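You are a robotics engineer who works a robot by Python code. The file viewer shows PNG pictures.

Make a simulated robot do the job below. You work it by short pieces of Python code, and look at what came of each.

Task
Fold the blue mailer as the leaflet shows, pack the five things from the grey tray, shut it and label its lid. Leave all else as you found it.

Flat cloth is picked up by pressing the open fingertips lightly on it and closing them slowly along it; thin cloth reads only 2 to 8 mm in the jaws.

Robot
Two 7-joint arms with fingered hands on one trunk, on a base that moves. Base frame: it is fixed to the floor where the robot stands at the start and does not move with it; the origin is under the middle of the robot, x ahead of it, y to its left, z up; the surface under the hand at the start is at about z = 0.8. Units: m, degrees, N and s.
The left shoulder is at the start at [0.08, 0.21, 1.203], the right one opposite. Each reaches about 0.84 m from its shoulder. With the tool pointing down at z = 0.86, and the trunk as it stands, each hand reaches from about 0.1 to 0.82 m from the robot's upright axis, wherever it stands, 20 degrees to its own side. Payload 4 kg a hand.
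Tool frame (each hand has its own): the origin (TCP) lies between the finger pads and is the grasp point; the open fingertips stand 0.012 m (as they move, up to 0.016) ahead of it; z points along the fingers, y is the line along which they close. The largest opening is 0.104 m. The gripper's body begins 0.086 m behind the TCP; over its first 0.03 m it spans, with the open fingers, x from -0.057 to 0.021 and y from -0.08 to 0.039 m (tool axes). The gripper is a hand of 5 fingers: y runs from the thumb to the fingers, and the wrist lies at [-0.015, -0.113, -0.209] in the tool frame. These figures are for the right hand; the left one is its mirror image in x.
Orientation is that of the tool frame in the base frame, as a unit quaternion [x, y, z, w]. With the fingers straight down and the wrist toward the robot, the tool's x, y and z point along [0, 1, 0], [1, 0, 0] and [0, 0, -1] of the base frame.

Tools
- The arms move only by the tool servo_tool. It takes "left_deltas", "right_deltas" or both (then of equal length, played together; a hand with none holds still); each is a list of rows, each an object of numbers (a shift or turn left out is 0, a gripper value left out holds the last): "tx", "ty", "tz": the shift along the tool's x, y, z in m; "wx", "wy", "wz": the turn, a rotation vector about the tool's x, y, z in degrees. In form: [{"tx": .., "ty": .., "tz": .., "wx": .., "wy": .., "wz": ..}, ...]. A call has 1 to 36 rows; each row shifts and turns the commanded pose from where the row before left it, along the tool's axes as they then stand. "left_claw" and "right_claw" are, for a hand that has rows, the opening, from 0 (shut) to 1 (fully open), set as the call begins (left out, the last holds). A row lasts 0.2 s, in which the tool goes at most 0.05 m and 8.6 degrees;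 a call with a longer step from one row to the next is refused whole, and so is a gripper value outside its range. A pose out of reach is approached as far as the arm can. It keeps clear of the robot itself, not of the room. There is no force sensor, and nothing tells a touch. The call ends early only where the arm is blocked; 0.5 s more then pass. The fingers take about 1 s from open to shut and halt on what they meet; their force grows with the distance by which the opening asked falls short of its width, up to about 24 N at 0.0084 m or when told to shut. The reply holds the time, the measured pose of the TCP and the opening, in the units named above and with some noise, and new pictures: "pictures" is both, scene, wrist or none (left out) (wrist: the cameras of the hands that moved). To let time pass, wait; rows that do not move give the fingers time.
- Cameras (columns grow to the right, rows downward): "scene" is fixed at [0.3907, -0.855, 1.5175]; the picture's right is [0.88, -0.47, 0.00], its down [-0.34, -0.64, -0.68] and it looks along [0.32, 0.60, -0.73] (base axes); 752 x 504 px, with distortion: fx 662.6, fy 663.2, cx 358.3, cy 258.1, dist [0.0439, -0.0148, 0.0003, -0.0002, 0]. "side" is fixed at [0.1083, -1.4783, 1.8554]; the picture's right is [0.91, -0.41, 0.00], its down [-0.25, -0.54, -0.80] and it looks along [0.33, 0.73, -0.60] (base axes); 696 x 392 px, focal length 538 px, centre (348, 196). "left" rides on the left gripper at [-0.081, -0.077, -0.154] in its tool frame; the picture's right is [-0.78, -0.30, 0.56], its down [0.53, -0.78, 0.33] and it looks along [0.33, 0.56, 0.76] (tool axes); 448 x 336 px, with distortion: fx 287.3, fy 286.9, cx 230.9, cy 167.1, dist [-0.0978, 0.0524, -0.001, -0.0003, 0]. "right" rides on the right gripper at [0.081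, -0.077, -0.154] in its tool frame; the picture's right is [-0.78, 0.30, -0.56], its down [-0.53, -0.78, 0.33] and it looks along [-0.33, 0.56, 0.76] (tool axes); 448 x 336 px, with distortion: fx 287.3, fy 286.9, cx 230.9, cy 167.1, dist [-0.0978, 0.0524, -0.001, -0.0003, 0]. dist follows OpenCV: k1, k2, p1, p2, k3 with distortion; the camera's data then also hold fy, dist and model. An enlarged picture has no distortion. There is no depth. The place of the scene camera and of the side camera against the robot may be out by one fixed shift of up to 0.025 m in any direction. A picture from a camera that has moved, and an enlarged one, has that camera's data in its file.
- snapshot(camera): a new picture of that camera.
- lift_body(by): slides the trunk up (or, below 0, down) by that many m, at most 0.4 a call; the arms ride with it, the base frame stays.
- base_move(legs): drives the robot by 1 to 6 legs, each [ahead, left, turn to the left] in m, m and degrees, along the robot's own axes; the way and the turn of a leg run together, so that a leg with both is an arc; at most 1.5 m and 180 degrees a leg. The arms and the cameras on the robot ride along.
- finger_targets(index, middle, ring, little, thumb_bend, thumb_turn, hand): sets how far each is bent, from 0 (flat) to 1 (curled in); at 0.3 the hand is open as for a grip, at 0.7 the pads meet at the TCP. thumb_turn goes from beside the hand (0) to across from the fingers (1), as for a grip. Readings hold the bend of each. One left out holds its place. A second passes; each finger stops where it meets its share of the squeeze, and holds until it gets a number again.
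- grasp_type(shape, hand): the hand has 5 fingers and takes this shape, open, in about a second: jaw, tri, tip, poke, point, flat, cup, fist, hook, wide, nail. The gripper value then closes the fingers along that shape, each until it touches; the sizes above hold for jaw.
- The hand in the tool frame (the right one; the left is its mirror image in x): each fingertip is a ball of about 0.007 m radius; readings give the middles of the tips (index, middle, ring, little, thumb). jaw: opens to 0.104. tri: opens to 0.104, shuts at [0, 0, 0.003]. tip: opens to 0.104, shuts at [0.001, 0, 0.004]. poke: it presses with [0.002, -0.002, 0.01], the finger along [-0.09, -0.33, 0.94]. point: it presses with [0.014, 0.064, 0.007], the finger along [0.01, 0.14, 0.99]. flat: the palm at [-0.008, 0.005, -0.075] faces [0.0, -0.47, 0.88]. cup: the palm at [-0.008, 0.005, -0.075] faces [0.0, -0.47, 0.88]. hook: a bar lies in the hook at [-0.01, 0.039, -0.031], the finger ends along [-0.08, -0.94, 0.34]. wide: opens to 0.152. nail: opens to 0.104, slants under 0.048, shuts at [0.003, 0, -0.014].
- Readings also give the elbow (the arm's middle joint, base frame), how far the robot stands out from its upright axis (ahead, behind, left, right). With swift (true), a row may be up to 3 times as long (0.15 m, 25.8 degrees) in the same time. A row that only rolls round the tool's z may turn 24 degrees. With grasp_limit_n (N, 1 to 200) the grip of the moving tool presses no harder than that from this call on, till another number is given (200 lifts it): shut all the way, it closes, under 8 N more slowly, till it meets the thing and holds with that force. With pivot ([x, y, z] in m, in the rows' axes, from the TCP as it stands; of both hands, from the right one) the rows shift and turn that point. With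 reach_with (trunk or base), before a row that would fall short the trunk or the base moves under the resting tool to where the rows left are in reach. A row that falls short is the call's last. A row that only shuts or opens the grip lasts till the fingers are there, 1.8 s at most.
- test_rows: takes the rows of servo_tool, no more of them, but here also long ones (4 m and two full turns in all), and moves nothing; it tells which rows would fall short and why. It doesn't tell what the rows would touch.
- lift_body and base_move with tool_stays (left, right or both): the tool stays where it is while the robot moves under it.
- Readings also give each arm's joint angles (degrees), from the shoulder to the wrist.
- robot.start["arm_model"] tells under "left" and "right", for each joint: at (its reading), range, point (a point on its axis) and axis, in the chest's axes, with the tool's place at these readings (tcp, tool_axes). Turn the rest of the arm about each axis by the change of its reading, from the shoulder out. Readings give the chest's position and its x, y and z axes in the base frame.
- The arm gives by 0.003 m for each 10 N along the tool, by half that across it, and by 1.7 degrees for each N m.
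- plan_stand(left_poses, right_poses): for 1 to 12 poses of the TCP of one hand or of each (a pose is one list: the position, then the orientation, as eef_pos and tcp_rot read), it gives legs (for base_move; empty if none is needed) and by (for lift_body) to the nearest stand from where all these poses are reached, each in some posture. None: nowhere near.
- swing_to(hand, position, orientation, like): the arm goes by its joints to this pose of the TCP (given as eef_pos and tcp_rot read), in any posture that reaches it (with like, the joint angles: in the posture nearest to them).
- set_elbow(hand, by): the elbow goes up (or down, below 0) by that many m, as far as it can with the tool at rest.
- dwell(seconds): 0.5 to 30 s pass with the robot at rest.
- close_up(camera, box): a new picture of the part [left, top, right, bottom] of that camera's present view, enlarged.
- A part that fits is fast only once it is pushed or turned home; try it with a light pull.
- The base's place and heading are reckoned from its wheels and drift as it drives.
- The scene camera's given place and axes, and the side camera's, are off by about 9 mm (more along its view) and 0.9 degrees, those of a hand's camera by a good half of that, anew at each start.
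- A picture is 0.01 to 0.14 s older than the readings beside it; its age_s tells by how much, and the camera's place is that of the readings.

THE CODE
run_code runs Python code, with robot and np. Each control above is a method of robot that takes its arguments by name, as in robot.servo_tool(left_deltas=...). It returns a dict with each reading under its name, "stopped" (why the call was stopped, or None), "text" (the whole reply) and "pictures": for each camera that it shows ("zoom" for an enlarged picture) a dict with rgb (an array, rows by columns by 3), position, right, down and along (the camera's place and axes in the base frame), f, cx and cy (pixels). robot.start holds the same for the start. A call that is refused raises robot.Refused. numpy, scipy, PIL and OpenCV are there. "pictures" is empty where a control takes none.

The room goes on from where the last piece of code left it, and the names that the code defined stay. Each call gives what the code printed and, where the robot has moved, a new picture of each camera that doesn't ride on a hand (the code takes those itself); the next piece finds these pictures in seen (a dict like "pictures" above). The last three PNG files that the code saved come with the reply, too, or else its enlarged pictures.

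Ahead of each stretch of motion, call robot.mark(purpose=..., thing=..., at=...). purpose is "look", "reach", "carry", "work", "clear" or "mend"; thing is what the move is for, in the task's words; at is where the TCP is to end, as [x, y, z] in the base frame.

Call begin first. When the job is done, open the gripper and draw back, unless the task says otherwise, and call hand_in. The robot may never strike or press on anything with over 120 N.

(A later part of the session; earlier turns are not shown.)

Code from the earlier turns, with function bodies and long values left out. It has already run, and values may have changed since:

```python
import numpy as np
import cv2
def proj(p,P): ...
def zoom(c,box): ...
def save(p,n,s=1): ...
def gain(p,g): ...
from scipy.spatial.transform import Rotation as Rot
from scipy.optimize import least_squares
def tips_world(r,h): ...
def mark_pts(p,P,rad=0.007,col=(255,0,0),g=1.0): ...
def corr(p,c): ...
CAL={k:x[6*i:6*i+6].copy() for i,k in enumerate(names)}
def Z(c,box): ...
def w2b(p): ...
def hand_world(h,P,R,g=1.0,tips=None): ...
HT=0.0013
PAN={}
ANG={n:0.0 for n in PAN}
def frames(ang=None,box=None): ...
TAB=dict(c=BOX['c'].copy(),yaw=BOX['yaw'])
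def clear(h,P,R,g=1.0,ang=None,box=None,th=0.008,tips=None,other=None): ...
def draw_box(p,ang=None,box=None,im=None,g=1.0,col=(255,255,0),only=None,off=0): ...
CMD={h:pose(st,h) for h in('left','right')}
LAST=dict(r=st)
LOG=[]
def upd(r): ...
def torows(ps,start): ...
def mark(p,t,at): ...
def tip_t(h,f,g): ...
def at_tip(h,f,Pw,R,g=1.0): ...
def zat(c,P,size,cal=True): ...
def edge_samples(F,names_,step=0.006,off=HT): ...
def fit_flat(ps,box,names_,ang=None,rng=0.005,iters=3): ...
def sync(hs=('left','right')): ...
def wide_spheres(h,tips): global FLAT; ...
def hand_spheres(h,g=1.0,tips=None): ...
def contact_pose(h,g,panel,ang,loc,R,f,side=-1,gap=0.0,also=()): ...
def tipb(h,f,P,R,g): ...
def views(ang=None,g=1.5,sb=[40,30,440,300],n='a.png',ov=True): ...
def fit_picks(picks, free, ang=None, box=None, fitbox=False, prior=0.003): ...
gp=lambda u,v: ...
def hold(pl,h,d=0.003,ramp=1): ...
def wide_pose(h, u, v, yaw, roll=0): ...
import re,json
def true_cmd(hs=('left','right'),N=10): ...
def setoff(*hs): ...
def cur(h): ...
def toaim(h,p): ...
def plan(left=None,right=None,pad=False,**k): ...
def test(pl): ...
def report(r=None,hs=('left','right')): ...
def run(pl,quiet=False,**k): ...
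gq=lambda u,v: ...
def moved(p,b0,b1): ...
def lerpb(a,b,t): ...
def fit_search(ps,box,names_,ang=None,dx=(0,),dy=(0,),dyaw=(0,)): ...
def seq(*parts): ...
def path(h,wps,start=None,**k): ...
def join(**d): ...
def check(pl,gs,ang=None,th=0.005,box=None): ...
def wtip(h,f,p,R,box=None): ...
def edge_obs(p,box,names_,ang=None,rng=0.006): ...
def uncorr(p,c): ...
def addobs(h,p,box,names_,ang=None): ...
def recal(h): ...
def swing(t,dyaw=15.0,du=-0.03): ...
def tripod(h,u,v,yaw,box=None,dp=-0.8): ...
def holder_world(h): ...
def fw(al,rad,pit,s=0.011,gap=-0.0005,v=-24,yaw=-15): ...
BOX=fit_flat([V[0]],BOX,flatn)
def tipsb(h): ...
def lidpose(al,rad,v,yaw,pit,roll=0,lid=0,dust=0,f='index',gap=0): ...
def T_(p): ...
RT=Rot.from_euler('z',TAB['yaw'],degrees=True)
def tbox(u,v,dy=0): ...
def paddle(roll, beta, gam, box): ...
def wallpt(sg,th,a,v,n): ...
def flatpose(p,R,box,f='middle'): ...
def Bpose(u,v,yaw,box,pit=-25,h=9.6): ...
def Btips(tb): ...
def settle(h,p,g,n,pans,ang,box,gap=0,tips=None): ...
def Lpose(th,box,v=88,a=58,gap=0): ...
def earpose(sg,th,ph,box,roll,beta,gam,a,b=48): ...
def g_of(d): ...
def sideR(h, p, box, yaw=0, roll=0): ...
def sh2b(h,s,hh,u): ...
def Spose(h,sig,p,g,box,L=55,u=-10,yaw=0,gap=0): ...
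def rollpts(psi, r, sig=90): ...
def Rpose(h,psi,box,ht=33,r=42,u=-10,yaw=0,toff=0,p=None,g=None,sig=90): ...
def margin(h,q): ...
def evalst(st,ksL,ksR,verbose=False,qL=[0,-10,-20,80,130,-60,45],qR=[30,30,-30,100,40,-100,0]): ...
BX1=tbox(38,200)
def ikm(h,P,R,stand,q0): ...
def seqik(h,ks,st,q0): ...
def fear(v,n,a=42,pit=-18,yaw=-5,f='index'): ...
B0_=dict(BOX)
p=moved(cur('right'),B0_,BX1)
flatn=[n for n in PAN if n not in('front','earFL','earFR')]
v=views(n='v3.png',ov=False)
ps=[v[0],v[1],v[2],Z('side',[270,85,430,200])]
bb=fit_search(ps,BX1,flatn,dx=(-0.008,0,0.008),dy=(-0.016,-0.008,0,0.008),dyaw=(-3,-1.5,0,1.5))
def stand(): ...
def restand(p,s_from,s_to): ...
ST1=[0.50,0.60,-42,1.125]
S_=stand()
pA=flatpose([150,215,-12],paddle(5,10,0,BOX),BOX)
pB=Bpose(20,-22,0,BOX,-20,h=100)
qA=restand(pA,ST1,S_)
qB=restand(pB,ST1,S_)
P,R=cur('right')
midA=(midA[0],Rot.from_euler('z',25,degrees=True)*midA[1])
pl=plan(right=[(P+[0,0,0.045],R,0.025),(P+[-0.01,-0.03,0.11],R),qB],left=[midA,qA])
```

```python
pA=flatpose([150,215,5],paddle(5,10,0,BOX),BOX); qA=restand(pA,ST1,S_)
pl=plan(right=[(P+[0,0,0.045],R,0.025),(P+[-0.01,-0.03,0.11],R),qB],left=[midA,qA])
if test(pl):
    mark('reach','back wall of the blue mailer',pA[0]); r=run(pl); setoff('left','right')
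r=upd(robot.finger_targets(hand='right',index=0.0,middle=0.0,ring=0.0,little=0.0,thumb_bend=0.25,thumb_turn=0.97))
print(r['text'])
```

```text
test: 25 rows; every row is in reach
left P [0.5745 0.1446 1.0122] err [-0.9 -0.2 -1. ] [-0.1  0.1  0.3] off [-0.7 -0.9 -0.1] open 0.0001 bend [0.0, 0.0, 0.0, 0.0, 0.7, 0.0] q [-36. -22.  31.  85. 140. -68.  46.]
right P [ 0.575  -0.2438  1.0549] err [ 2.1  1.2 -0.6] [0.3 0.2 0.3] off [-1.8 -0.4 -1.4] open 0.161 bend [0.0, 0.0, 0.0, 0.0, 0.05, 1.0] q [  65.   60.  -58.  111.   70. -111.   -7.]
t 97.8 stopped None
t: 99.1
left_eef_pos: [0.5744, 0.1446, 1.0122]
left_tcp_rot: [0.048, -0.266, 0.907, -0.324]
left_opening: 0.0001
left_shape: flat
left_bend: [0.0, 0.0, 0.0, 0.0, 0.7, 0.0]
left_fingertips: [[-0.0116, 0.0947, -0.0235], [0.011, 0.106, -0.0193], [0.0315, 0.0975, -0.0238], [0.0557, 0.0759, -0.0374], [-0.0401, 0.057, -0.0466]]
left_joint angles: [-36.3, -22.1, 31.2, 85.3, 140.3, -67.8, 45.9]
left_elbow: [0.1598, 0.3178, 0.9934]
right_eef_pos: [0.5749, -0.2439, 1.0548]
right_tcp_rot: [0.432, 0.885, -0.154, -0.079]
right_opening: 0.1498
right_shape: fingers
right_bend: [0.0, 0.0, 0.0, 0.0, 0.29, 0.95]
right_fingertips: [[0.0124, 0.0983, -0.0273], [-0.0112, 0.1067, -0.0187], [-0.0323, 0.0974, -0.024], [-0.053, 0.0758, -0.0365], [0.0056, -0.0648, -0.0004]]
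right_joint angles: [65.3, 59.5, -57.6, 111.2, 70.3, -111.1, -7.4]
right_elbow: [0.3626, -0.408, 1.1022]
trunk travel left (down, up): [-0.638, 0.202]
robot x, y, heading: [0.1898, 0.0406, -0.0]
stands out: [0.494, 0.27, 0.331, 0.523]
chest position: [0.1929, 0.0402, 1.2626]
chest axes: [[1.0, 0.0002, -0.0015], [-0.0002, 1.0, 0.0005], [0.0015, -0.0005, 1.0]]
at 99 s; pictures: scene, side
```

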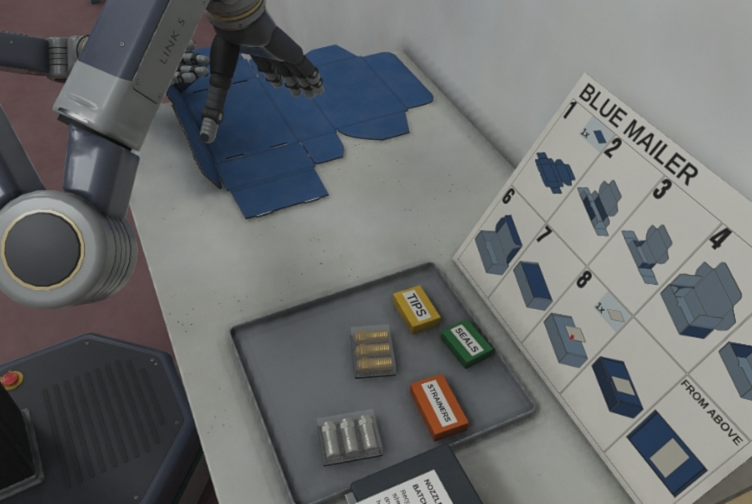

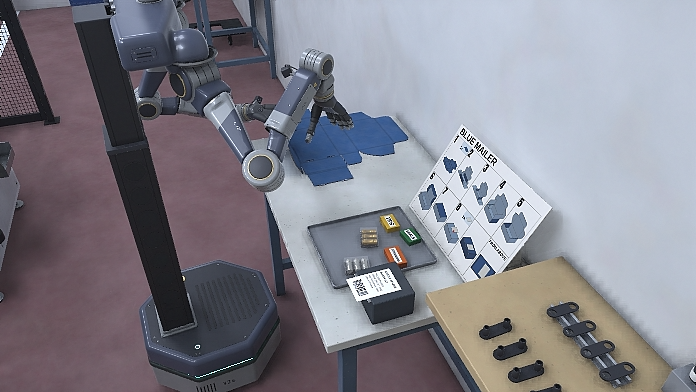

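```python
mark('reach','back wall of the blue mailer',pA[0])
r=upd(robot.base_move(legs=[[-0.2,0.406,-42]])); print(r['stopped'],stand())
S_=stand()
if r['stopped'] is None and abs(S_[1]-0.48)<0.05 and abs(S_[0]-0.15)<0.05:
    dd=Rot.from_euler('z',-S_[2],degrees=True).apply([ST1[0]-S_[0],ST1[1]-S_[1],0])
    r=upd(robot.base_move(legs=[[float(dd[0]),float(dd[1]),0]])); print(r['stopped'],stand())
print(r['text'])
```

```text
None [0.1482, 0.4868, -43.5, 1.2637]
None [0.4972, 0.5999, -43.9, 1.2635]
t: 105.4
left_eef_pos: [0.8405, 0.404, 1.0107]
left_tcp_rot: [-0.055, -0.264, 0.962, 0.041]
left_opening: 0.0001
left_shape: flat
left_bend: [0.0, 0.0, 0.0, 0.0, 0.7, 0.0]
left_fingertips: [[-0.0109, 0.0949, -0.0229], [0.011, 0.106, -0.0193], [0.0315, 0.0975, -0.0238], [0.0557, 0.0759, -0.0374], [-0.0401, 0.057, -0.0466]]
left_joint angles: [-36.3, -22.1, 31.2, 85.3, 140.3, -67.8, 45.9]
left_elbow: [0.6645, 0.8169, 0.9909]
right_eef_pos: [0.5694, 0.1279, 1.056]
right_tcp_rot: [0.735, 0.656, -0.115, -0.13]
right_opening: 0.1503
right_shape: fingers
right_bend: [0.0, 0.0, 0.0, 0.0, 0.29, 0.96]
right_fingertips: [[0.0124, 0.0983, -0.0273], [-0.0112, 0.1067, -0.0187], [-0.0323, 0.0974, -0.024], [-0.053, 0.0758, -0.0365], [0.0056, -0.0648, -0.0004]]
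right_joint angles: [65.3, 59.4, -57.7, 111.5, 70.0, -111.1, -7.0]
right_elbow: [0.303, 0.1582, 1.1014]
trunk travel left (down, up): [-0.638, 0.202]
robot x, y, heading: [0.4972, 0.5999, -43.9]
stands out: [0.494, 0.27, 0.331, 0.522]
chest position: [0.494, 0.596, 1.2635]
chest axes: [[0.7166, -0.6975, -0.0015], [0.6975, 0.7166, 0.0004], [0.0008, -0.0014, 1.0]]
at 105 s; pictures: scene, side
```

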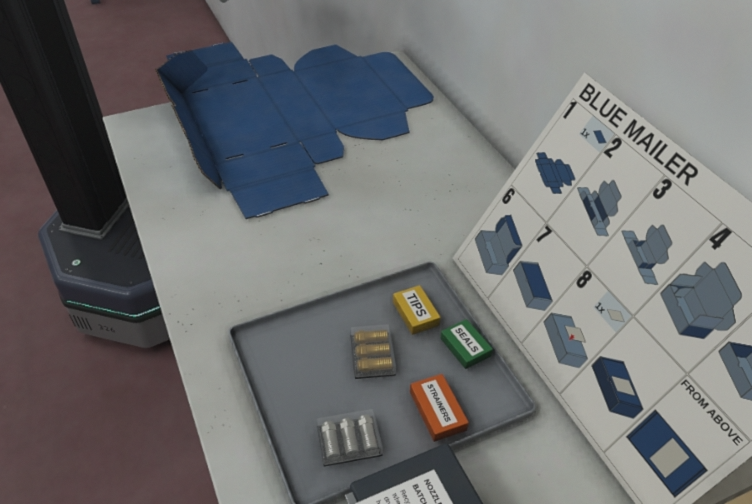

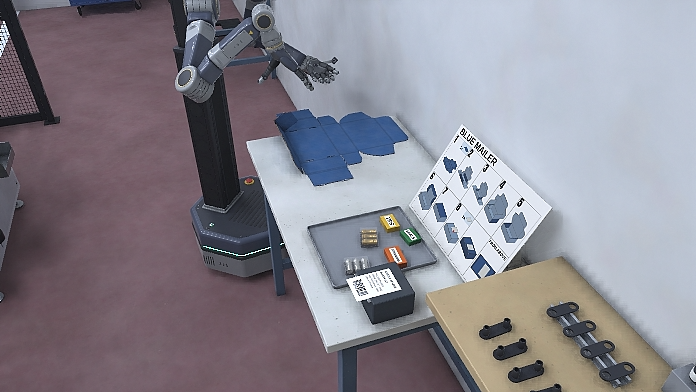

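```python
print(CAL)
CMD.update(true_cmd()); setoff('left','right')
ps_fix=[Z('scene',[140,30,440,230]),Z('side',[265,95,425,195])]
bF=fit_search(ps_fix,BOX,flatn)
v=views(n='v4.png')
bH=fit_search([v[1],v[2]],BOX,flatn,dx=(-0.01,0,0.01),dy=(-0.01,0,0.01),dyaw=(-1,1))
```

```text
{'scene': array([-0.004 ,  0.0191,  0.0188,  0.0099,  0.0053,  0.0042]), 'side': array([-0.011 ,  0.0188,  0.0185,  0.0004, -0.0011, -0.0001]), 'left': array([-0.0054, -0.0012, -0.0037, -0.0022, -0.0044, -0.0046]), 'right': array([-0.002 , -0.0037, -0.0084,  0.0031, -0.0027, -0.0049])}
left meas-cmd [-0.7 -1.6 -1.1] [ 0.12 -0.25 -0.09] rms 0.7
right meas-cmd [-0.1  1.7  0.8] [ 0.39  0.07 -0.14] rms 0.81
fit n 232 med res mm 0.3 {'c': array([0.6802, 0.1369, 0.8   ]), 'yaw': np.float64(-4.425487949336173)}

fit n 91 med res mm 0.35 {'c': array([0.6739, 0.1383, 0.8   ]), 'yaw': np.float64(-4.885594536741266)}
at 105 s; pictures: scene, side, v4.png
```

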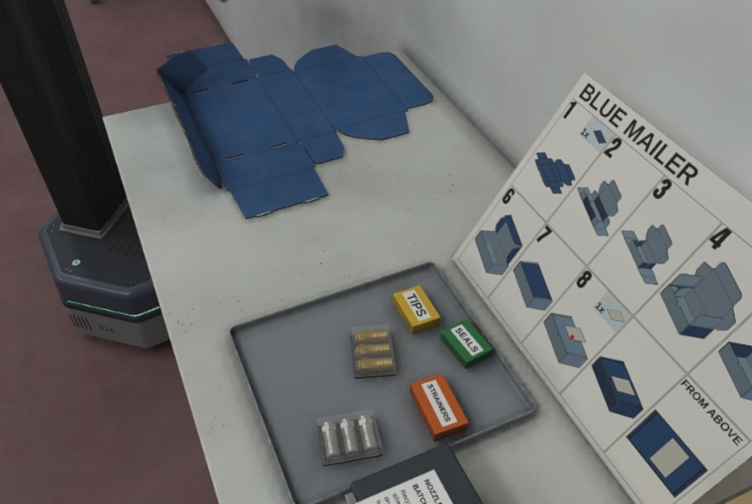

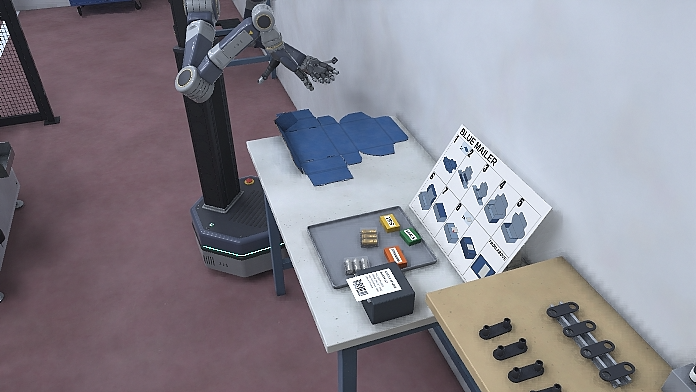

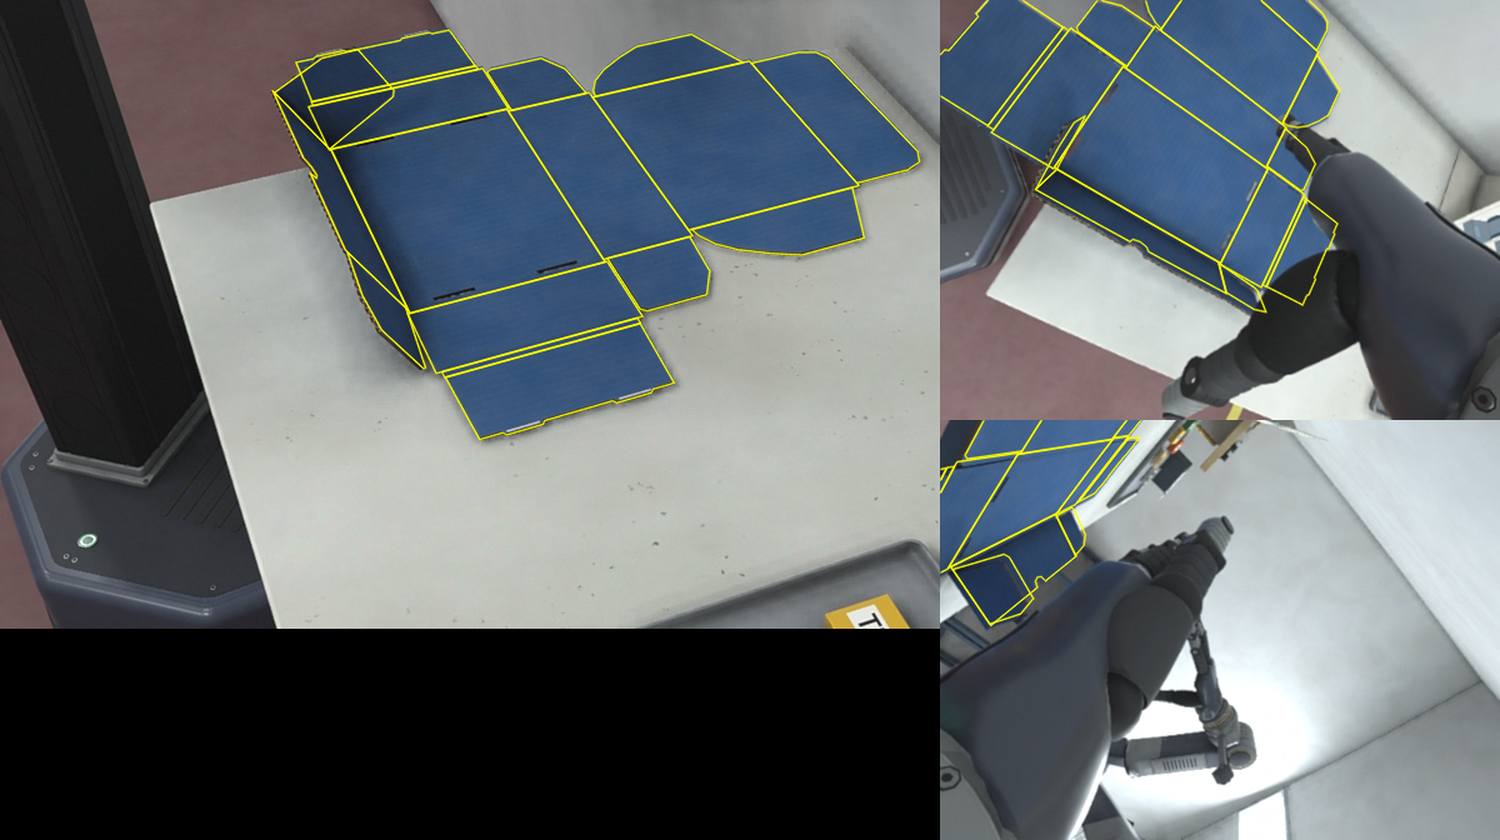

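```python
ODO=dict(R=Rot.identity(),t=np.zeros(3))
def odo(p,c):
    if c not in('scene','side'): return p
    q=dict(p); q['position']=ODO['R'].apply(p['position'])+ODO['t']
    for k in('right','down','along'): q[k]=ODO['R'].apply(p[k])
    return q
def Z(c,box): return odo(corr(zoom(c,box),CAL[c]),c)
def snap(c): return odo(corr(robot.snapshot(camera=c)['pictures'][c],CAL[c]),c)
def redrift(bF,bH):
    global RT
    D=Rot.from_euler('z',bH['yaw']-bF['yaw'],degrees=True); t=bH['c']-D.apply(bF['c'])
    ODO['R']=D*ODO['R']; ODO['t']=D.apply(ODO['t'])+t
    TAB['c']=D.apply(TAB['c'])+t; TAB['yaw']+=bH['yaw']-bF['yaw']; RT=Rot.from_euler('z',TAB['yaw'],degrees=True)
redrift(bF,bH); BOX.update(bH); print(T_(BOX['c']),TAB)
dz=-0.135
for h,g in(('left','flat'),('right','wide')):
    P,R=cur(h); print(h,clear(h,P+[0,0,dz],R,g,th=0.03))
mark('reach','back wall of the blue mailer',cur('left')[0]+[0,0,dz])
r=upd(robot.lift_body(by=dz)); print(r['stopped'],stand())
CMD.update(true_cmd()); setoff('left','right')
v=views(n='v5.png',sb=[100,10,460,250])
bH=fit_search([v[1]],BOX,flatn); print(tipsb('left'),tipsb('right'))
```

```text
[ 32.6 179.9   0. ] {'c': array([ 0.625 , -0.0379,  0.8   ]), 'yaw': np.float64(-5.242262368704709)}
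left ['earBL:middle_nail 11', 'innerL:little 16']
right []
None [0.4972, 0.6, -43.9, 1.129]
left meas-cmd [-0.9 -1.2  1.2] [-0.06 -0.32 -0.31] rms 0.75
right meas-cmd [-0.8  0.2  1.5] [ 0.37  0.09 -0.22] rms 0.81
fit n 43 med res mm 0.11 {'c': array([0.6732, 0.1364, 0.8   ]), 'yaw': np.float64(-4.125909298642162)}

[[158. 208.  10.]
 [136. 198.   6.]
 [116. 209.   5.]
 [ 93. 235.   3.]
 [188. 253.  12.]] [[  -2.  -11.  114.]
 [   3.  -35.  103.]
 [  -5.  -56.  111.]
 [ -22.  -76.  130.]
 [-164.  -13.  144.]]
at 108 s; pictures: scene, side, v5.png
```

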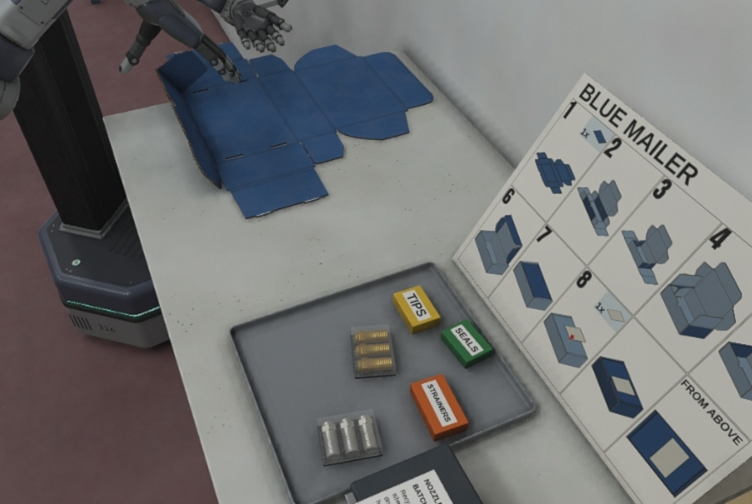

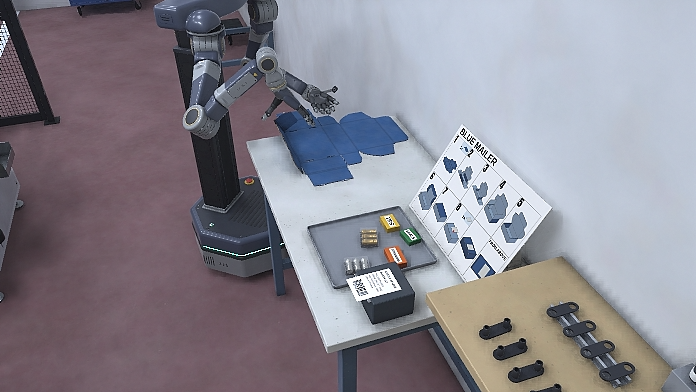

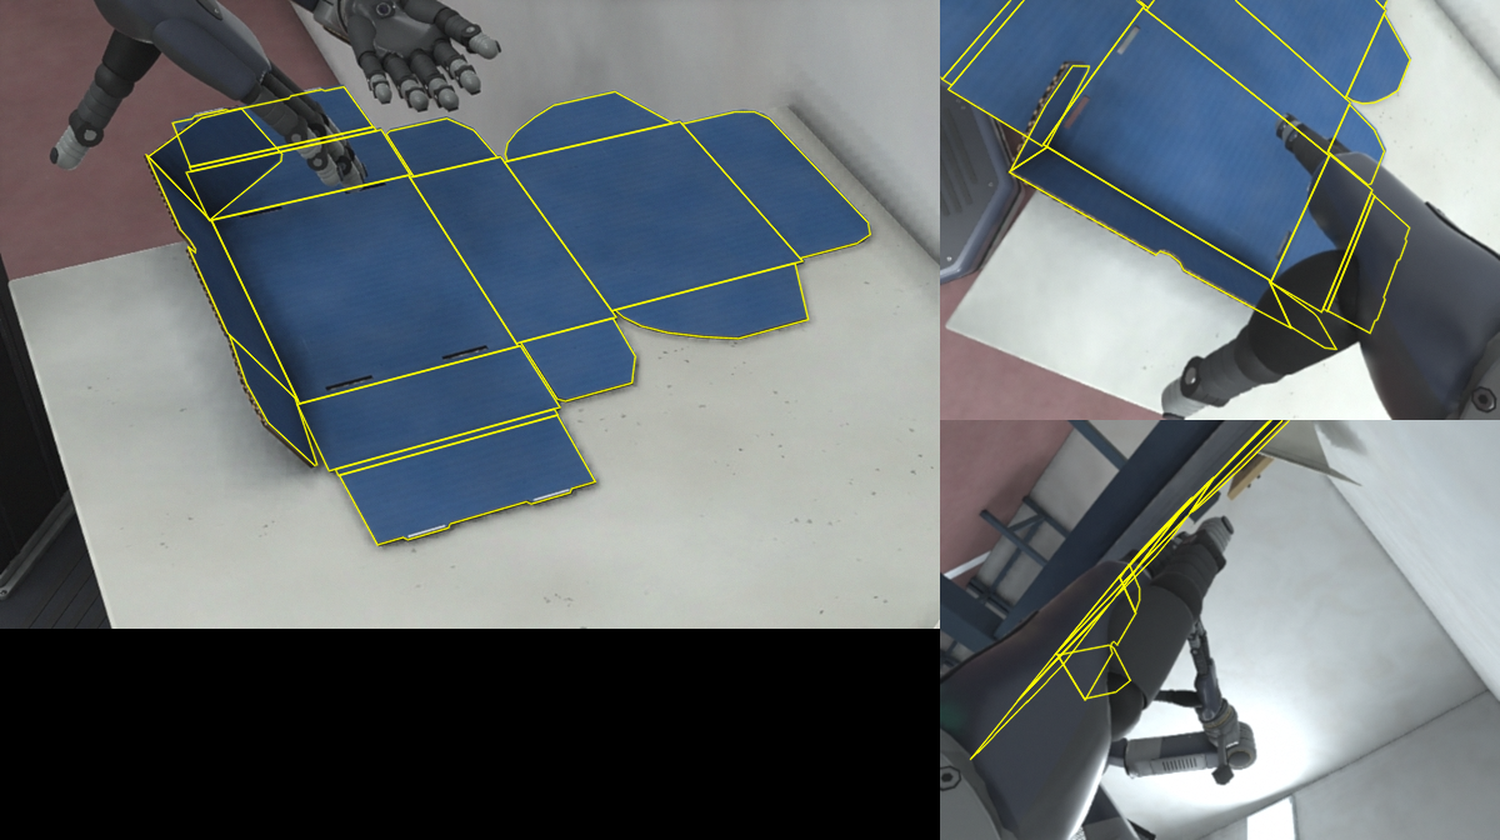

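```python
z1=Z('scene',[200,0,310,70]); z2=Z('scene',[105,30,255,110]); z3=Z('right',[30,30,190,150])
TL_=tips_world(LAST['r'],'left'); TR_=tips_world(LAST['r'],'right')
save(mark_pts(z1,TL_,g=1.5),'z0.png'); save(mark_pts(z2,TR_,g=1.5),'z1.png'); save(draw_box(z3,g=1.4,only=['base','front','earFL','sideL']),'z2.png',1.6)
```

```text
at 108 s; pictures: z0.png, z1.png, z2.png
```

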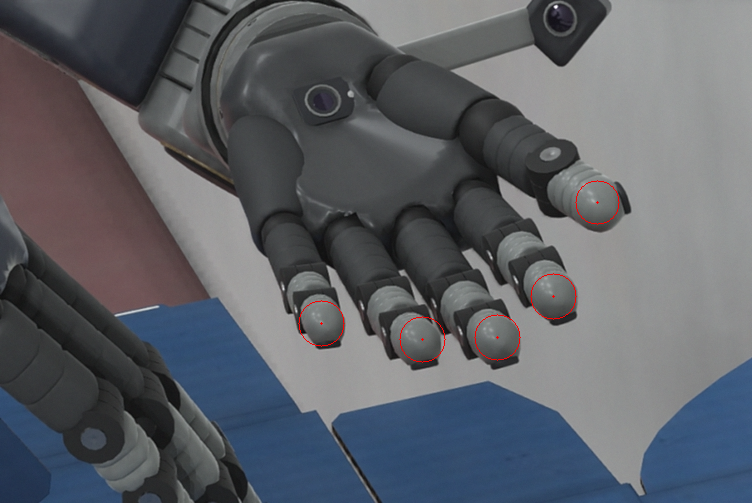

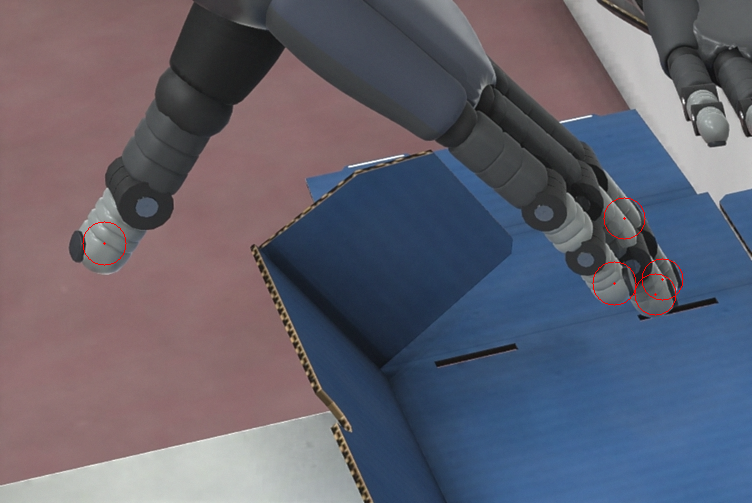

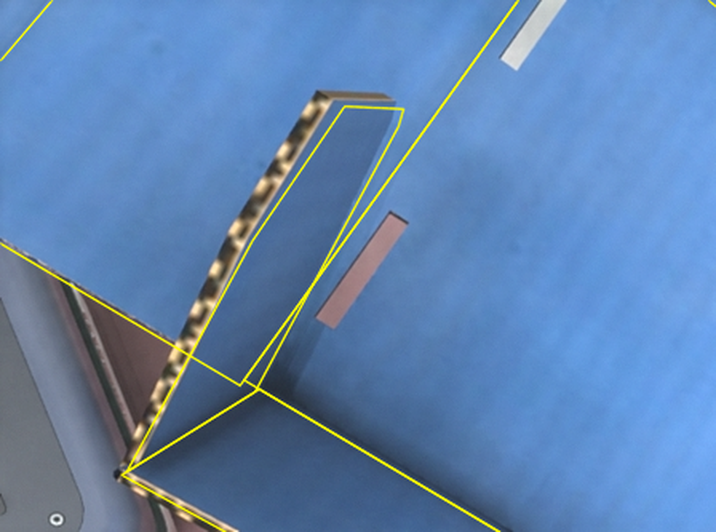

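```python
ANG['earFL']=84; ANG['front']=60
def Lpose(th,box,v=88,a=54,gap=0,be=None):
    be=np.interp(th,[0,30,130],[26,20,18]) if be is None else be
    p=flatpose(wallpt(1,th,a,v,-8.6),paddle(np.interp(th,[0,60,130],[0,56,112]),be,0,box),box)
    return settle('left',p,'flat',-frames({'back':th},box)['back'][0][:,2],('back','lid'),{'back':th},box,gap/1000)
LV=lambda th: float(np.interp(th,[0,8,20,30,45,60],[108,107,99,90,78,72])); LA=lambda th: float(np.interp(th,[0,30,60],[54,58,60]))
Bp=Bpose(22,-15,0,BOX,-20); Bw=hand_world('right',*Bp,'wide')
print(clear('right',*Bp,'wide',th=0.012))
for th in (0,5,10,20,30,45,60,80,100,115,130):
    p=Lpose(th,BOX,LV(th),LA(th)); print(th,tipb('left','middle',*p,'flat'),clear('left',*p,'flat',{'back':th},BOX,0.007,other=Bw),clear('right',*Bp,'wide',{'back':th},th=0.012)[1:])
p0=Lpose(0,BOX,108,54,10)
wA=[flatpose([132,200,-24],paddle(0,18,0,BOX),BOX),flatpose([129,150,-26],paddle(0,24,0,BOX),BOX),(*p0,0.02)]
wB=[(Bp[0]+[0,0,0.03],Bp[1]),(*Bp,0.015),(Bp[0]-[0,0,0.011],Bp[1],0.008)]
pl=plan(left=wA,right=wB); check(pl,dict(left='flat',right='wide'),th=0.006); test(pl)
```

```text
['base:middle -1', 'front:thumb 9', 'TABLE:middle 2']
0 [128. 108.  -7.] ['back:middle 0', 'earBL:middle 1', 'dustL:index -1', 'TABLE:middle_nail 6'] ['front:thumb 9', 'TABLE:middle 2']
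5 [129. 107.  -3.] ['back:middle 0', 'earBL:middle 1', 'dustL:index -2', 'TABLE:middle_nail 6'] ['front:thumb 9', 'TABLE:middle 2']
10 [130. 106.   2.] ['back:middle 0', 'earBL:middle 2', 'dustL:index -2', 'TABLE:middle_nail 4'] ['front:thumb 9', 'TABLE:middle 2']
20 [130.  99.  12.] ['back:middle 0', 'lid:index 2', 'earBL:ring 3', 'dustL:index -2', 'TABLE:middle_nail 6'] ['front:thumb 9', 'TABLE:middle 2']
30 [130.  90.  21.] ['back:middle 2', 'lid:index 0', 'earBL:ring 6', 'dustL:index 0', 'TABLE:ring_nail 1'] ['front:thumb 9', 'TABLE:middle 2']
45 [123.  78.  35.] ['back:middle 2', 'lid:index 0', 'earBL:little 6', 'dustL:index 3'] ['front:thumb 9', 'TABLE:middle 2']
60 [113.  72.  48.] ['back:middle 2', 'lid:index 0', 'earBL:little 6', 'dustL:index 5', 'TABLE:little_nail 6'] ['front:thumb 9', 'TABLE:middle 2']
80 [94. 72. 59.] ['back:ring 0', 'lid:index 1', 'earBL:little 2', 'dustL:index 5'] ['front:thumb 9', 'TABLE:middle 2']
100 [76. 72. 62.] ['back:little 0', 'lid:index 5', 'earBL:little 1'] ['front:thumb 9', 'TABLE:middle 2']
115 [62. 72. 62.] ['back:little 0', 'earBL:little 1'] ['front:thumb 9', 'TABLE:middle 2']
130 [49. 72. 58.] ['back:little 0', 'earBL:little 1'] ['front:thumb 9', 'lid:wrist -13', 'tuck:wrist -40', 'TABLE:middle 2']
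3 L [] R ['base:middle 4']
4 L [] R ['base:middle -5', 'TABLE:middle -3']
5 L [] R ['base:middle -7', 'front:thumb 4', 'TABLE:middle -9']
test: 6 rows; every row is in reach
at 108 s; pictures: scene, side
```

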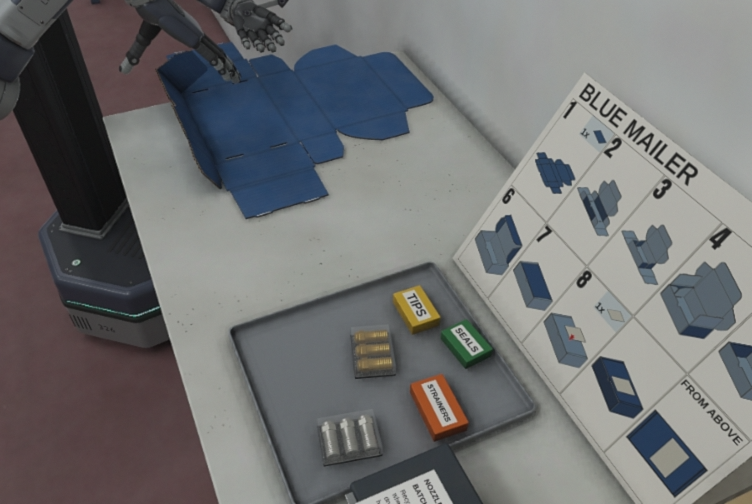

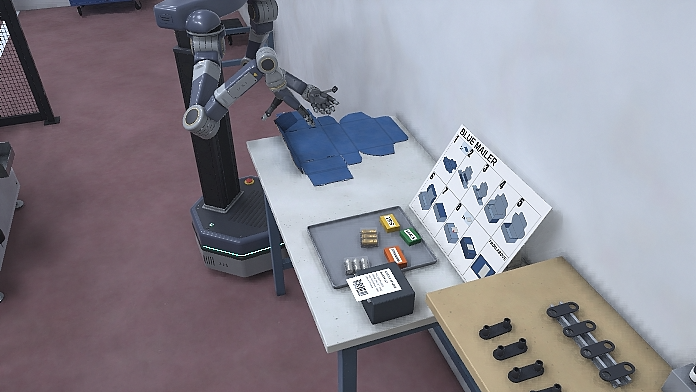

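```python
def Lpose(th,box,v=88,a=54,gap=0,be=None):
    be=np.interp(th,[0,30,130],[26,20,18]) if be is None else be
    p=flatpose(wallpt(1,th,a,v,-8.6),paddle(np.interp(th,[0,60,130],[0,58,125]),be,0,box),box)
    return settle('left',p,'flat',-frames({'back':th},box)['back'][0][:,2],('back','lid'),{'back':th},box,gap/1000)
LV=lambda th: float(np.interp(th,[0,8,20,30,45,60],[109,108,102,95,84,76]))
wA=[flatpose([132,200,-24],paddle(0,18,0,BOX),BOX),flatpose([129,150,-26],paddle(0,24,0,BOX),BOX),(*Lpose(0,BOX,109,54,10),0.02)]
wB=[(Bp[0]+[0,0,0.03],Bp[1]),(*Bp,0.015),(Bp[0]-[0,0,0.0095],Bp[1],0.008)]
pl=plan(left=wA,right=wB)
mark('reach','back wall of the blue mailer',wA[-1][0]); r=run(pl); print(tipsb('left'),tipsb('right'))
wA=[(*Lpose(th,BOX,LV(th),LA(th)),0.012) for th in (0,10,20,30,45)]
pl=plan(left=wA)
if test(pl):
    mark('work','back wall of the blue mailer',wA[-1][0]); r=run(pl)
print(tipsb('left'),tipsb('right'))
v=views({'back':45},n='v6.png',sb=[100,0,460,240])
```

```text
left P [0.8307 0.333  0.8274] err [ 1.3  1.2 -0.6] [ 0.2 -0.4  0.1] off [-0.9 -1.2  1.2] open 0.0001 bend [0.0, 0.0, 0.0, 0.0, 0.7, 0.0] q [-36.   2.  26.  50. 148. -85.  30.]
right P [0.5931 0.1435 0.819 ] err [2.9 2.6 0.5] [-0.2 -1.5 -0.1] off [-0.8  0.2  1.5] open 0.1502 bend [0.0, 0.0, 0.0, 0.0, 0.29, 0.96] q [ 73.  51. -80. 111.  58. -93. -11.]
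t 110.1 stopped None
[[153. 121. -21.]
 [129. 110. -19.]
 [109. 119. -21.]
 [ 84. 144. -29.]
 [180. 165. -32.]] [[  21.   10.   14.]
 [  31.  -13.    8.]
 [  19.  -34.   11.]
 [   2.  -55.   30.]
 [-142.    4.   40.]]
test: 7 rows; every row is in reach
left P [0.788  0.3087 0.877 ] err [ 6.7  3.5 -5.6] [ 3.1 -0.4  1.5] off [-0.9 -1.2  1.2] open 0.0959 bend [0.0, 0.0, 0.0, 0.0, 0.7, 0.0] q [-30.   2.  29.  73. 114. -78.  21.]
right P [0.5924 0.1405 0.821 ] err [ 2.2 -0.4  2.5] [-1.1 -2.3 -1. ] off [-0.8  0.2  1.5] open 0.1502 bend [0.0, 0.0, 0.0, 0.0, 0.29, 0.96] q [ 74.  51. -79. 112.  58. -92. -10.]
t 112.0 stopped None
[[152. 103.  38.]
 [135.  90.  23.]
 [118. 101.   8.]
 [103. 127. -10.]
 [173. 146.  56.]] [[  21.    6.   17.]
 [  26.  -18.    8.]
 [  18.  -39.   15.]
 [   1.  -59.   34.]
 [-143.    2.   41.]]
at 113 s; pictures: scene, side, v6.png
```

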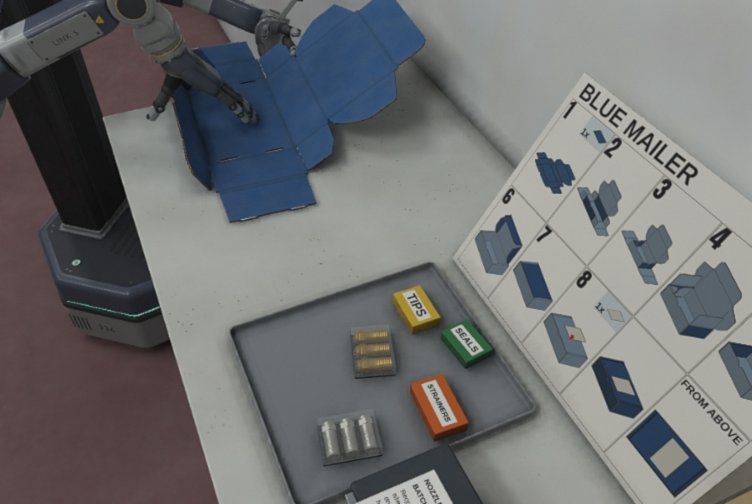

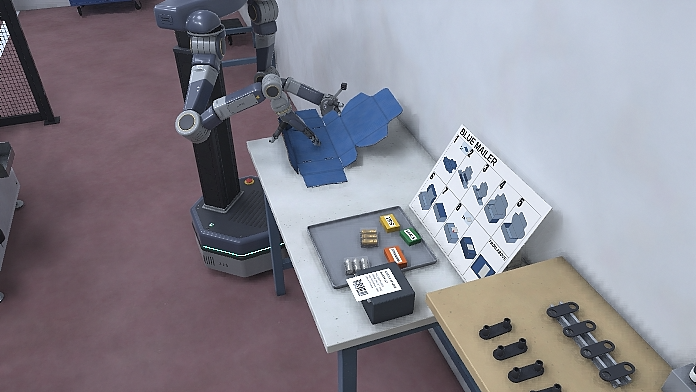

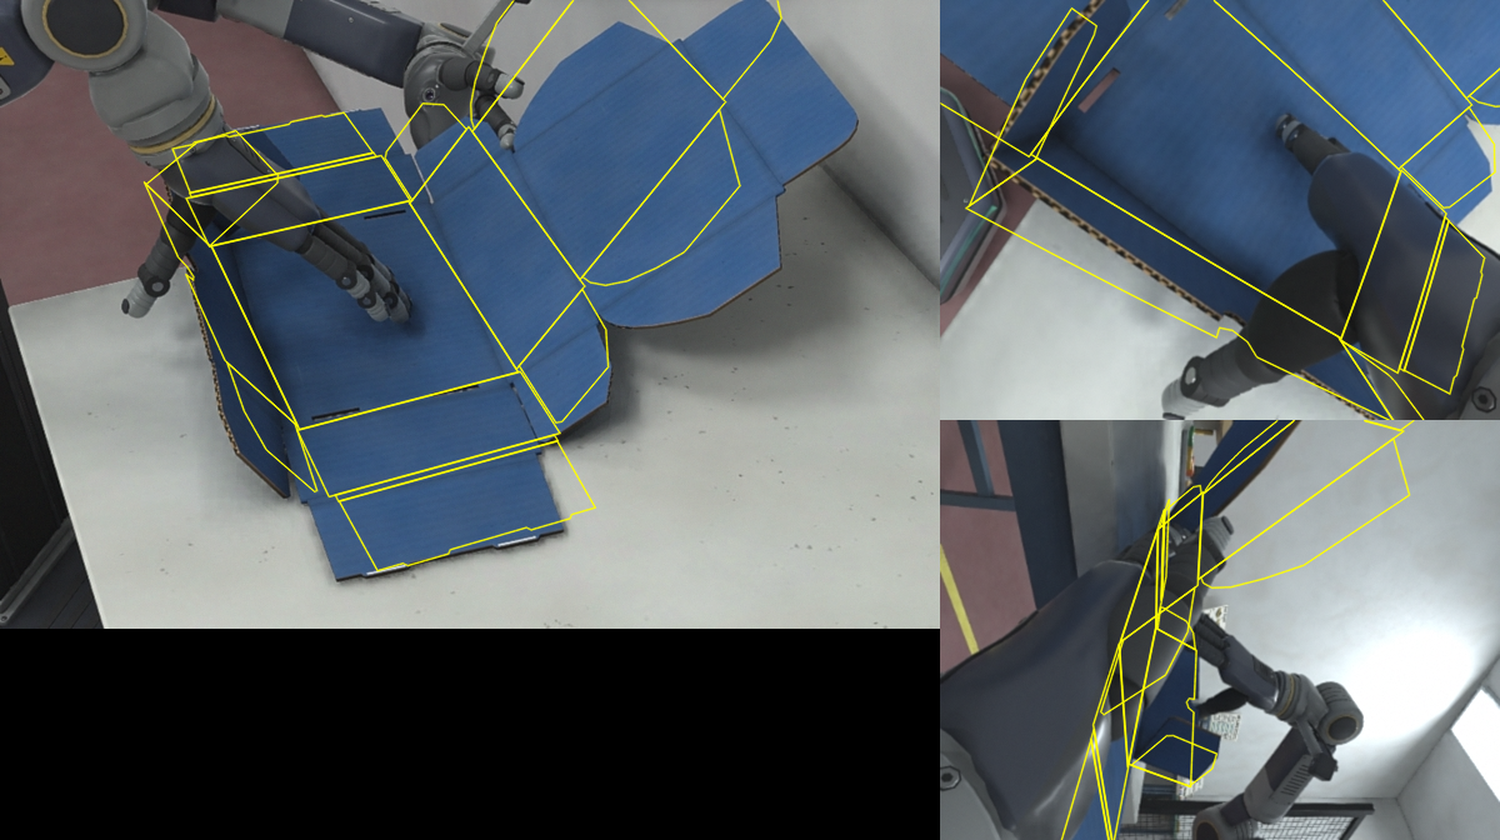

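```python
r=upd(robot.dwell(seconds=0.5)); report(r); print(tipsb('left'),tipsb('right')); print(r['left_fingertips'],r['right_fingertips'])
z1=Z('scene',[225,0,335,80]); z2=Z('left',[120,20,280,140]); z3=Z('side',[300,80,380,130])
save(gain(z1,1.6),'z0.png',1.2); save(gain(z2,1.6),'z1.png',2); save(gain(z3,1.3),'z2.png',1.3)
ps_fix=[Z('scene',[140,30,440,240]),Z('side',[265,95,425,195])]
bF=fit_search(ps_fix,dict(c=BOX['c'],yaw=BOX['yaw']-7),['sideR','stripR','innerR','sideL','innerL'],dx=(-0.005,0,0.005),dy=(-0.008,0),dyaw=(-2,0,2))
```

```text
left P [0.7853 0.3085 0.8782] err [ 4.   3.3 -4.4] [ 1.3 -0.3  1.4] off [-0.9 -1.2  1.2] open 0.0959 bend [0.02, 0.0, 0.0, 0.0, 0.7, 0.0] q [-30.   2.  29.  71. 115. -79.  19.]
right P [0.5911 0.1401 0.8204] err [ 0.9 -0.8  1.9] [-0.9 -2.3 -1. ] off [-0.8  0.2  1.5] open 0.1502 bend [0.0, 0.0, 0.0, 0.0, 0.29, 0.96] q [ 74.  50. -80. 112.  58. -92. -10.]
t 113.4 stopped None
[[145. 102.  45.]
 [129.  90.  28.]
 [115.  99.  13.]
 [101. 124.  -7.]
 [171. 145.  59.]] [[  20.    5.   16.]
 [  27.  -18.    8.]
 [  17.  -39.   14.]
 [  -0.  -60.   33.]
 [-144.    2.   40.]]
[[-0.0122, 0.0937, -0.0225], [0.0114, 0.1051, -0.019], [0.0323, 0.097, -0.0233], [0.0557, 0.0759, -0.0374], [-0.0401, 0.057, -0.0466]] [[0.0124, 0.0983, -0.0273], [-0.0109, 0.1081, -0.0214], [-0.0323, 0.0974, -0.024], [-0.053, 0.0758, -0.0365], [0.0056, -0.0648, -0.0004]]
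fit n 56 med res mm 0.17 {'c': array([0.6748, 0.1329, 0.8   ]), 'yaw': np.float64(-10.459221605169608)}
at 114 s; pictures: scene, side, z0.png, z1.png, z2.png
```

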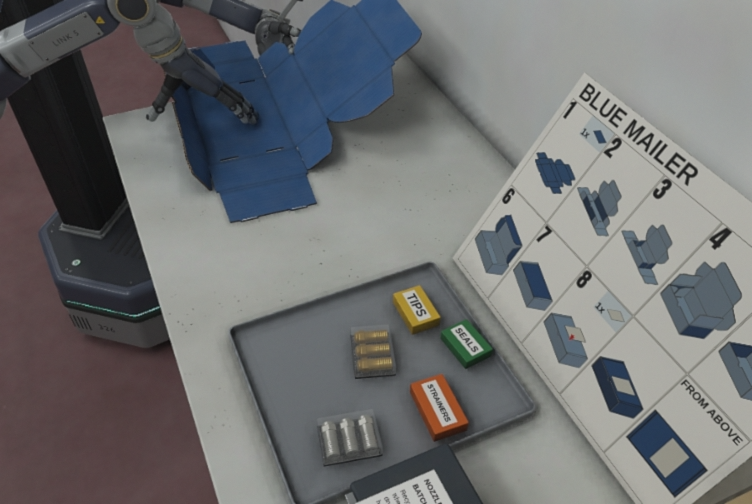

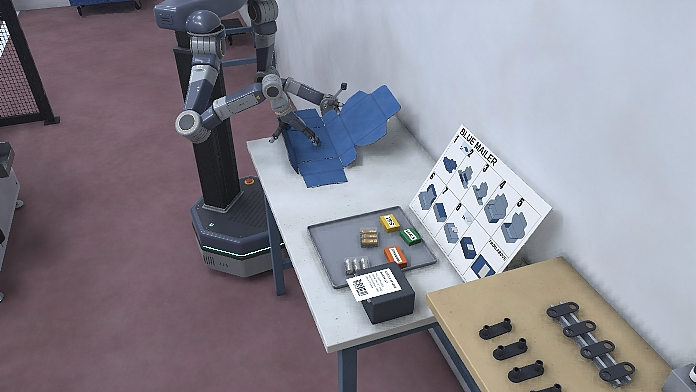

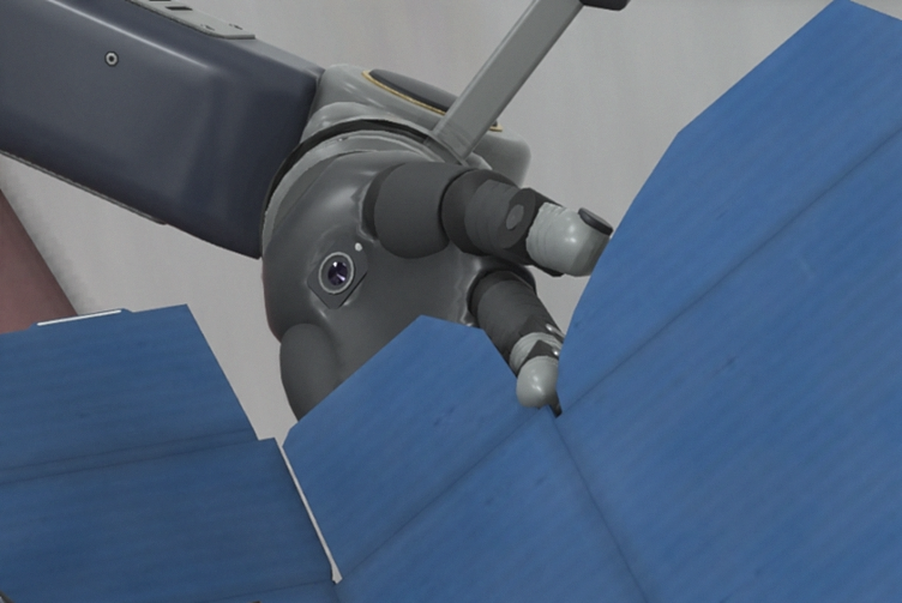

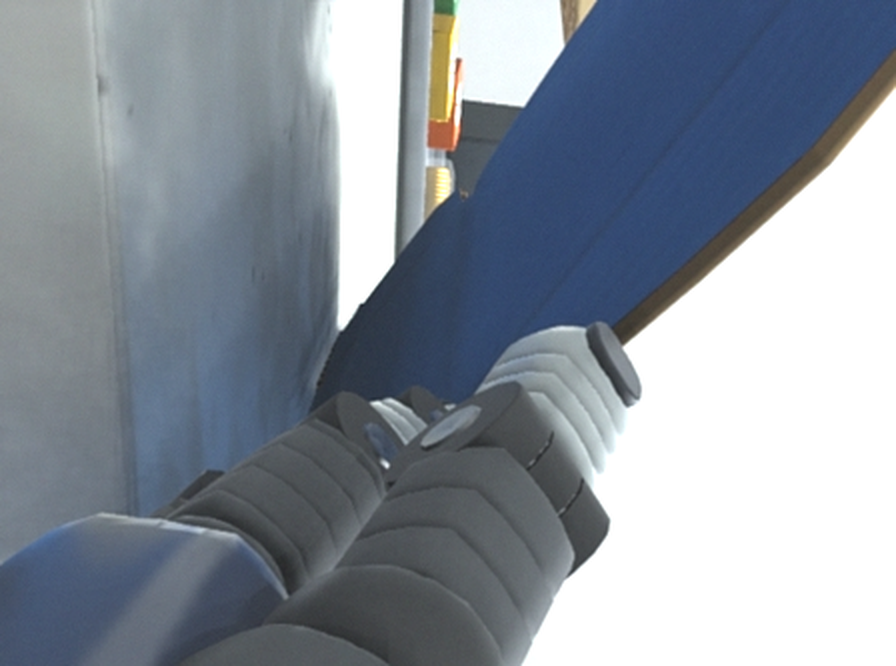

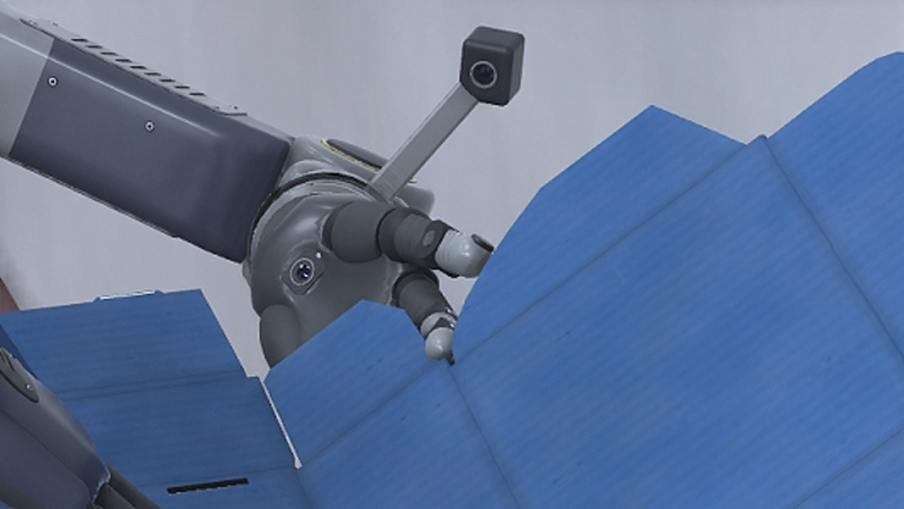

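```python
BOX.update(bF)
def efit(ps,free,names_,ang=None,box=None,fitbox=False,rng=0.004,iters=4,prior=0.02,thr=22):
    # fit panel angles (and the box pose) to blue/non-blue silhouette edges
    a=dict(ANG); a.update(ang or {}); box=dict(box or BOX); ES=edge_samples(frames(a,box),names_)
    def un(x):
        a2=dict(a); a2.update({k:a[k]+x[i] for i,k in enumerate(free)}); b=dict(box)
        if fitbox: b['c']=box['c']+[x[-3]/1000,x[-2]/1000,0]; b['yaw']=box['yaw']+x[-1]
        return a2,b
    def pts(a_,b_):
        F=frames(a_,b_); return np.array([F[n][0]@[*q,0]+F[n][1] for n,q,nr in ES]),np.array([F[n][0]@[*nr,0] for n,q,nr in ES]),np.array([F[n][0][:,2] for n,q,nr in ES]),np.array([F[n][0]@[-nr[1],nr[0],0] for n,q,nr in ES])
    nx=len(free)+3*fitbox
    for it in range(iters):
        X,N,Zn,Tg=pts(a,box); obs=[]; ss=np.linspace(-rng,rng,41)
        for p in ps:
            dv=X-p['position']; dv/=np.linalg.norm(dv,axis=1)[:,None]; M=np.cross(dv,Tg); M/=np.linalg.norm(M,axis=1)[:,None]+1e-9; sg=np.sign((M*N).sum(1)); M*=sg[:,None]
            Xs=X-Zn*(np.sign((dv*Zn).sum(1))*HT)[:,None]
            Q=Xs[:,None]+M[:,None]*ss[None,:,None]; uv=proj(p,Q.reshape(-1,3)).reshape(len(X),-1,2).astype(np.float32); H,W=p['rgb'].shape[:2]
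            vv=cv2.remap(p['rgb'],uv[...,0],uv[...,1],cv2.INTER_LINEAR).astype(float); d=vv[...,2]-vv[...,0]
            ok=(uv[...,0].min(1)>1)&(uv[...,0].max(1)<W-2)&(uv[...,1].min(1)>1)&(uv[...,1].max(1)<H-2)&((X-p['position'])@p['along']>0.03)&((M*N).sum(1)>0.25)
            din=d[:,:5].mean(1); ok&=(din>thr)&(d[:,-5:].mean(1)<8)&(vv[:,-4:].mean((1,2))>40)
            for i in np.where(ok)[0]:
                j=np.argmax(d[i]<din[i]/2)
                if j<1: continue
                s=ss[j-1]+(ss[j]-ss[j-1])*(d[i,j-1]-din[i]/2)/(d[i,j-1]-d[i,j]); obs.append((i,M[i],s))
        if not obs: print('no edges'); return a,box
        I=np.array([o[0] for o in obs]); Mm=np.array([o[1] for o in obs]); Sv=np.array([o[2] for o in obs])
        J=np.stack([((pts(*un(np.eye(nx)[k]*0.1))[0]-X)[I]*Mm).sum(1)/0.1 for k in range(nx)],1)
        o=least_squares(lambda x:np.r_[(J@x-Sv)*1000,x*prior],np.zeros(nx),loss='soft_l1',f_scale=0.5); a,box=un(o.x)
    cnt={n:sum(ES[i][0]==n for i in I) for n in names_}
    print({k:round(float(a[k]),1) for k in free},'res',round(float(np.median(abs(o.fun[:len(I)]))),2),cnt,(np.round(T_(box['c'])[:2],1),round(box['yaw']-TAB['yaw'],2)) if fitbox else '')
    return a,box
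ps_fix=[Z('scene',[140,0,440,230]),Z('side',[265,75,425,195])]
a_,b_=efit(ps_fix,['back','lid','tuck'],['lid','tuck','dustR','dustL','earBR'],{'back':31,'lid':-2},rng=0.012,iters=5)
a_,b_=efit(ps_fix,['back','lid','tuck','dustL','earBL','dustR'],['lid','tuck','dustR','dustL','earBR','earBL'],a_,rng=0.004)
save(draw_box(ps_fix[0],a_,g=1.5),'z0.png',1.4)
F=frames(a_); Rb_,tb_=F['back']; print(np.round(((tips_world(LAST['r'],'left')-tb_)@Rb_)*1000-[74,0,0]))
```

```text
{'back': 35.3, 'lid': -1.4, 'tuck': -1.3} res 0.69 {'lid': 2, 'tuck': 26, 'dustR': 34, 'dustL': 19, 'earBR': 16} 
{'back': 34.5, 'lid': -0.1, 'tuck': -2.1, 'dustL': 4.4, 'earBL': -4.1, 'dustR': -0.7} res 0.27 {'lid': 0, 'tuck': 37, 'dustR': 49, 'dustL': 25, 'earBR': 19, 'earBL': 6} 
[[ 73. 121.   3.]
 [ 51. 107.  -3.]
 [ 30. 115.  -6.]
 [  6. 138. -13.]
 [ 98. 166.   2.]]
at 114 s; pictures: z0.png
```

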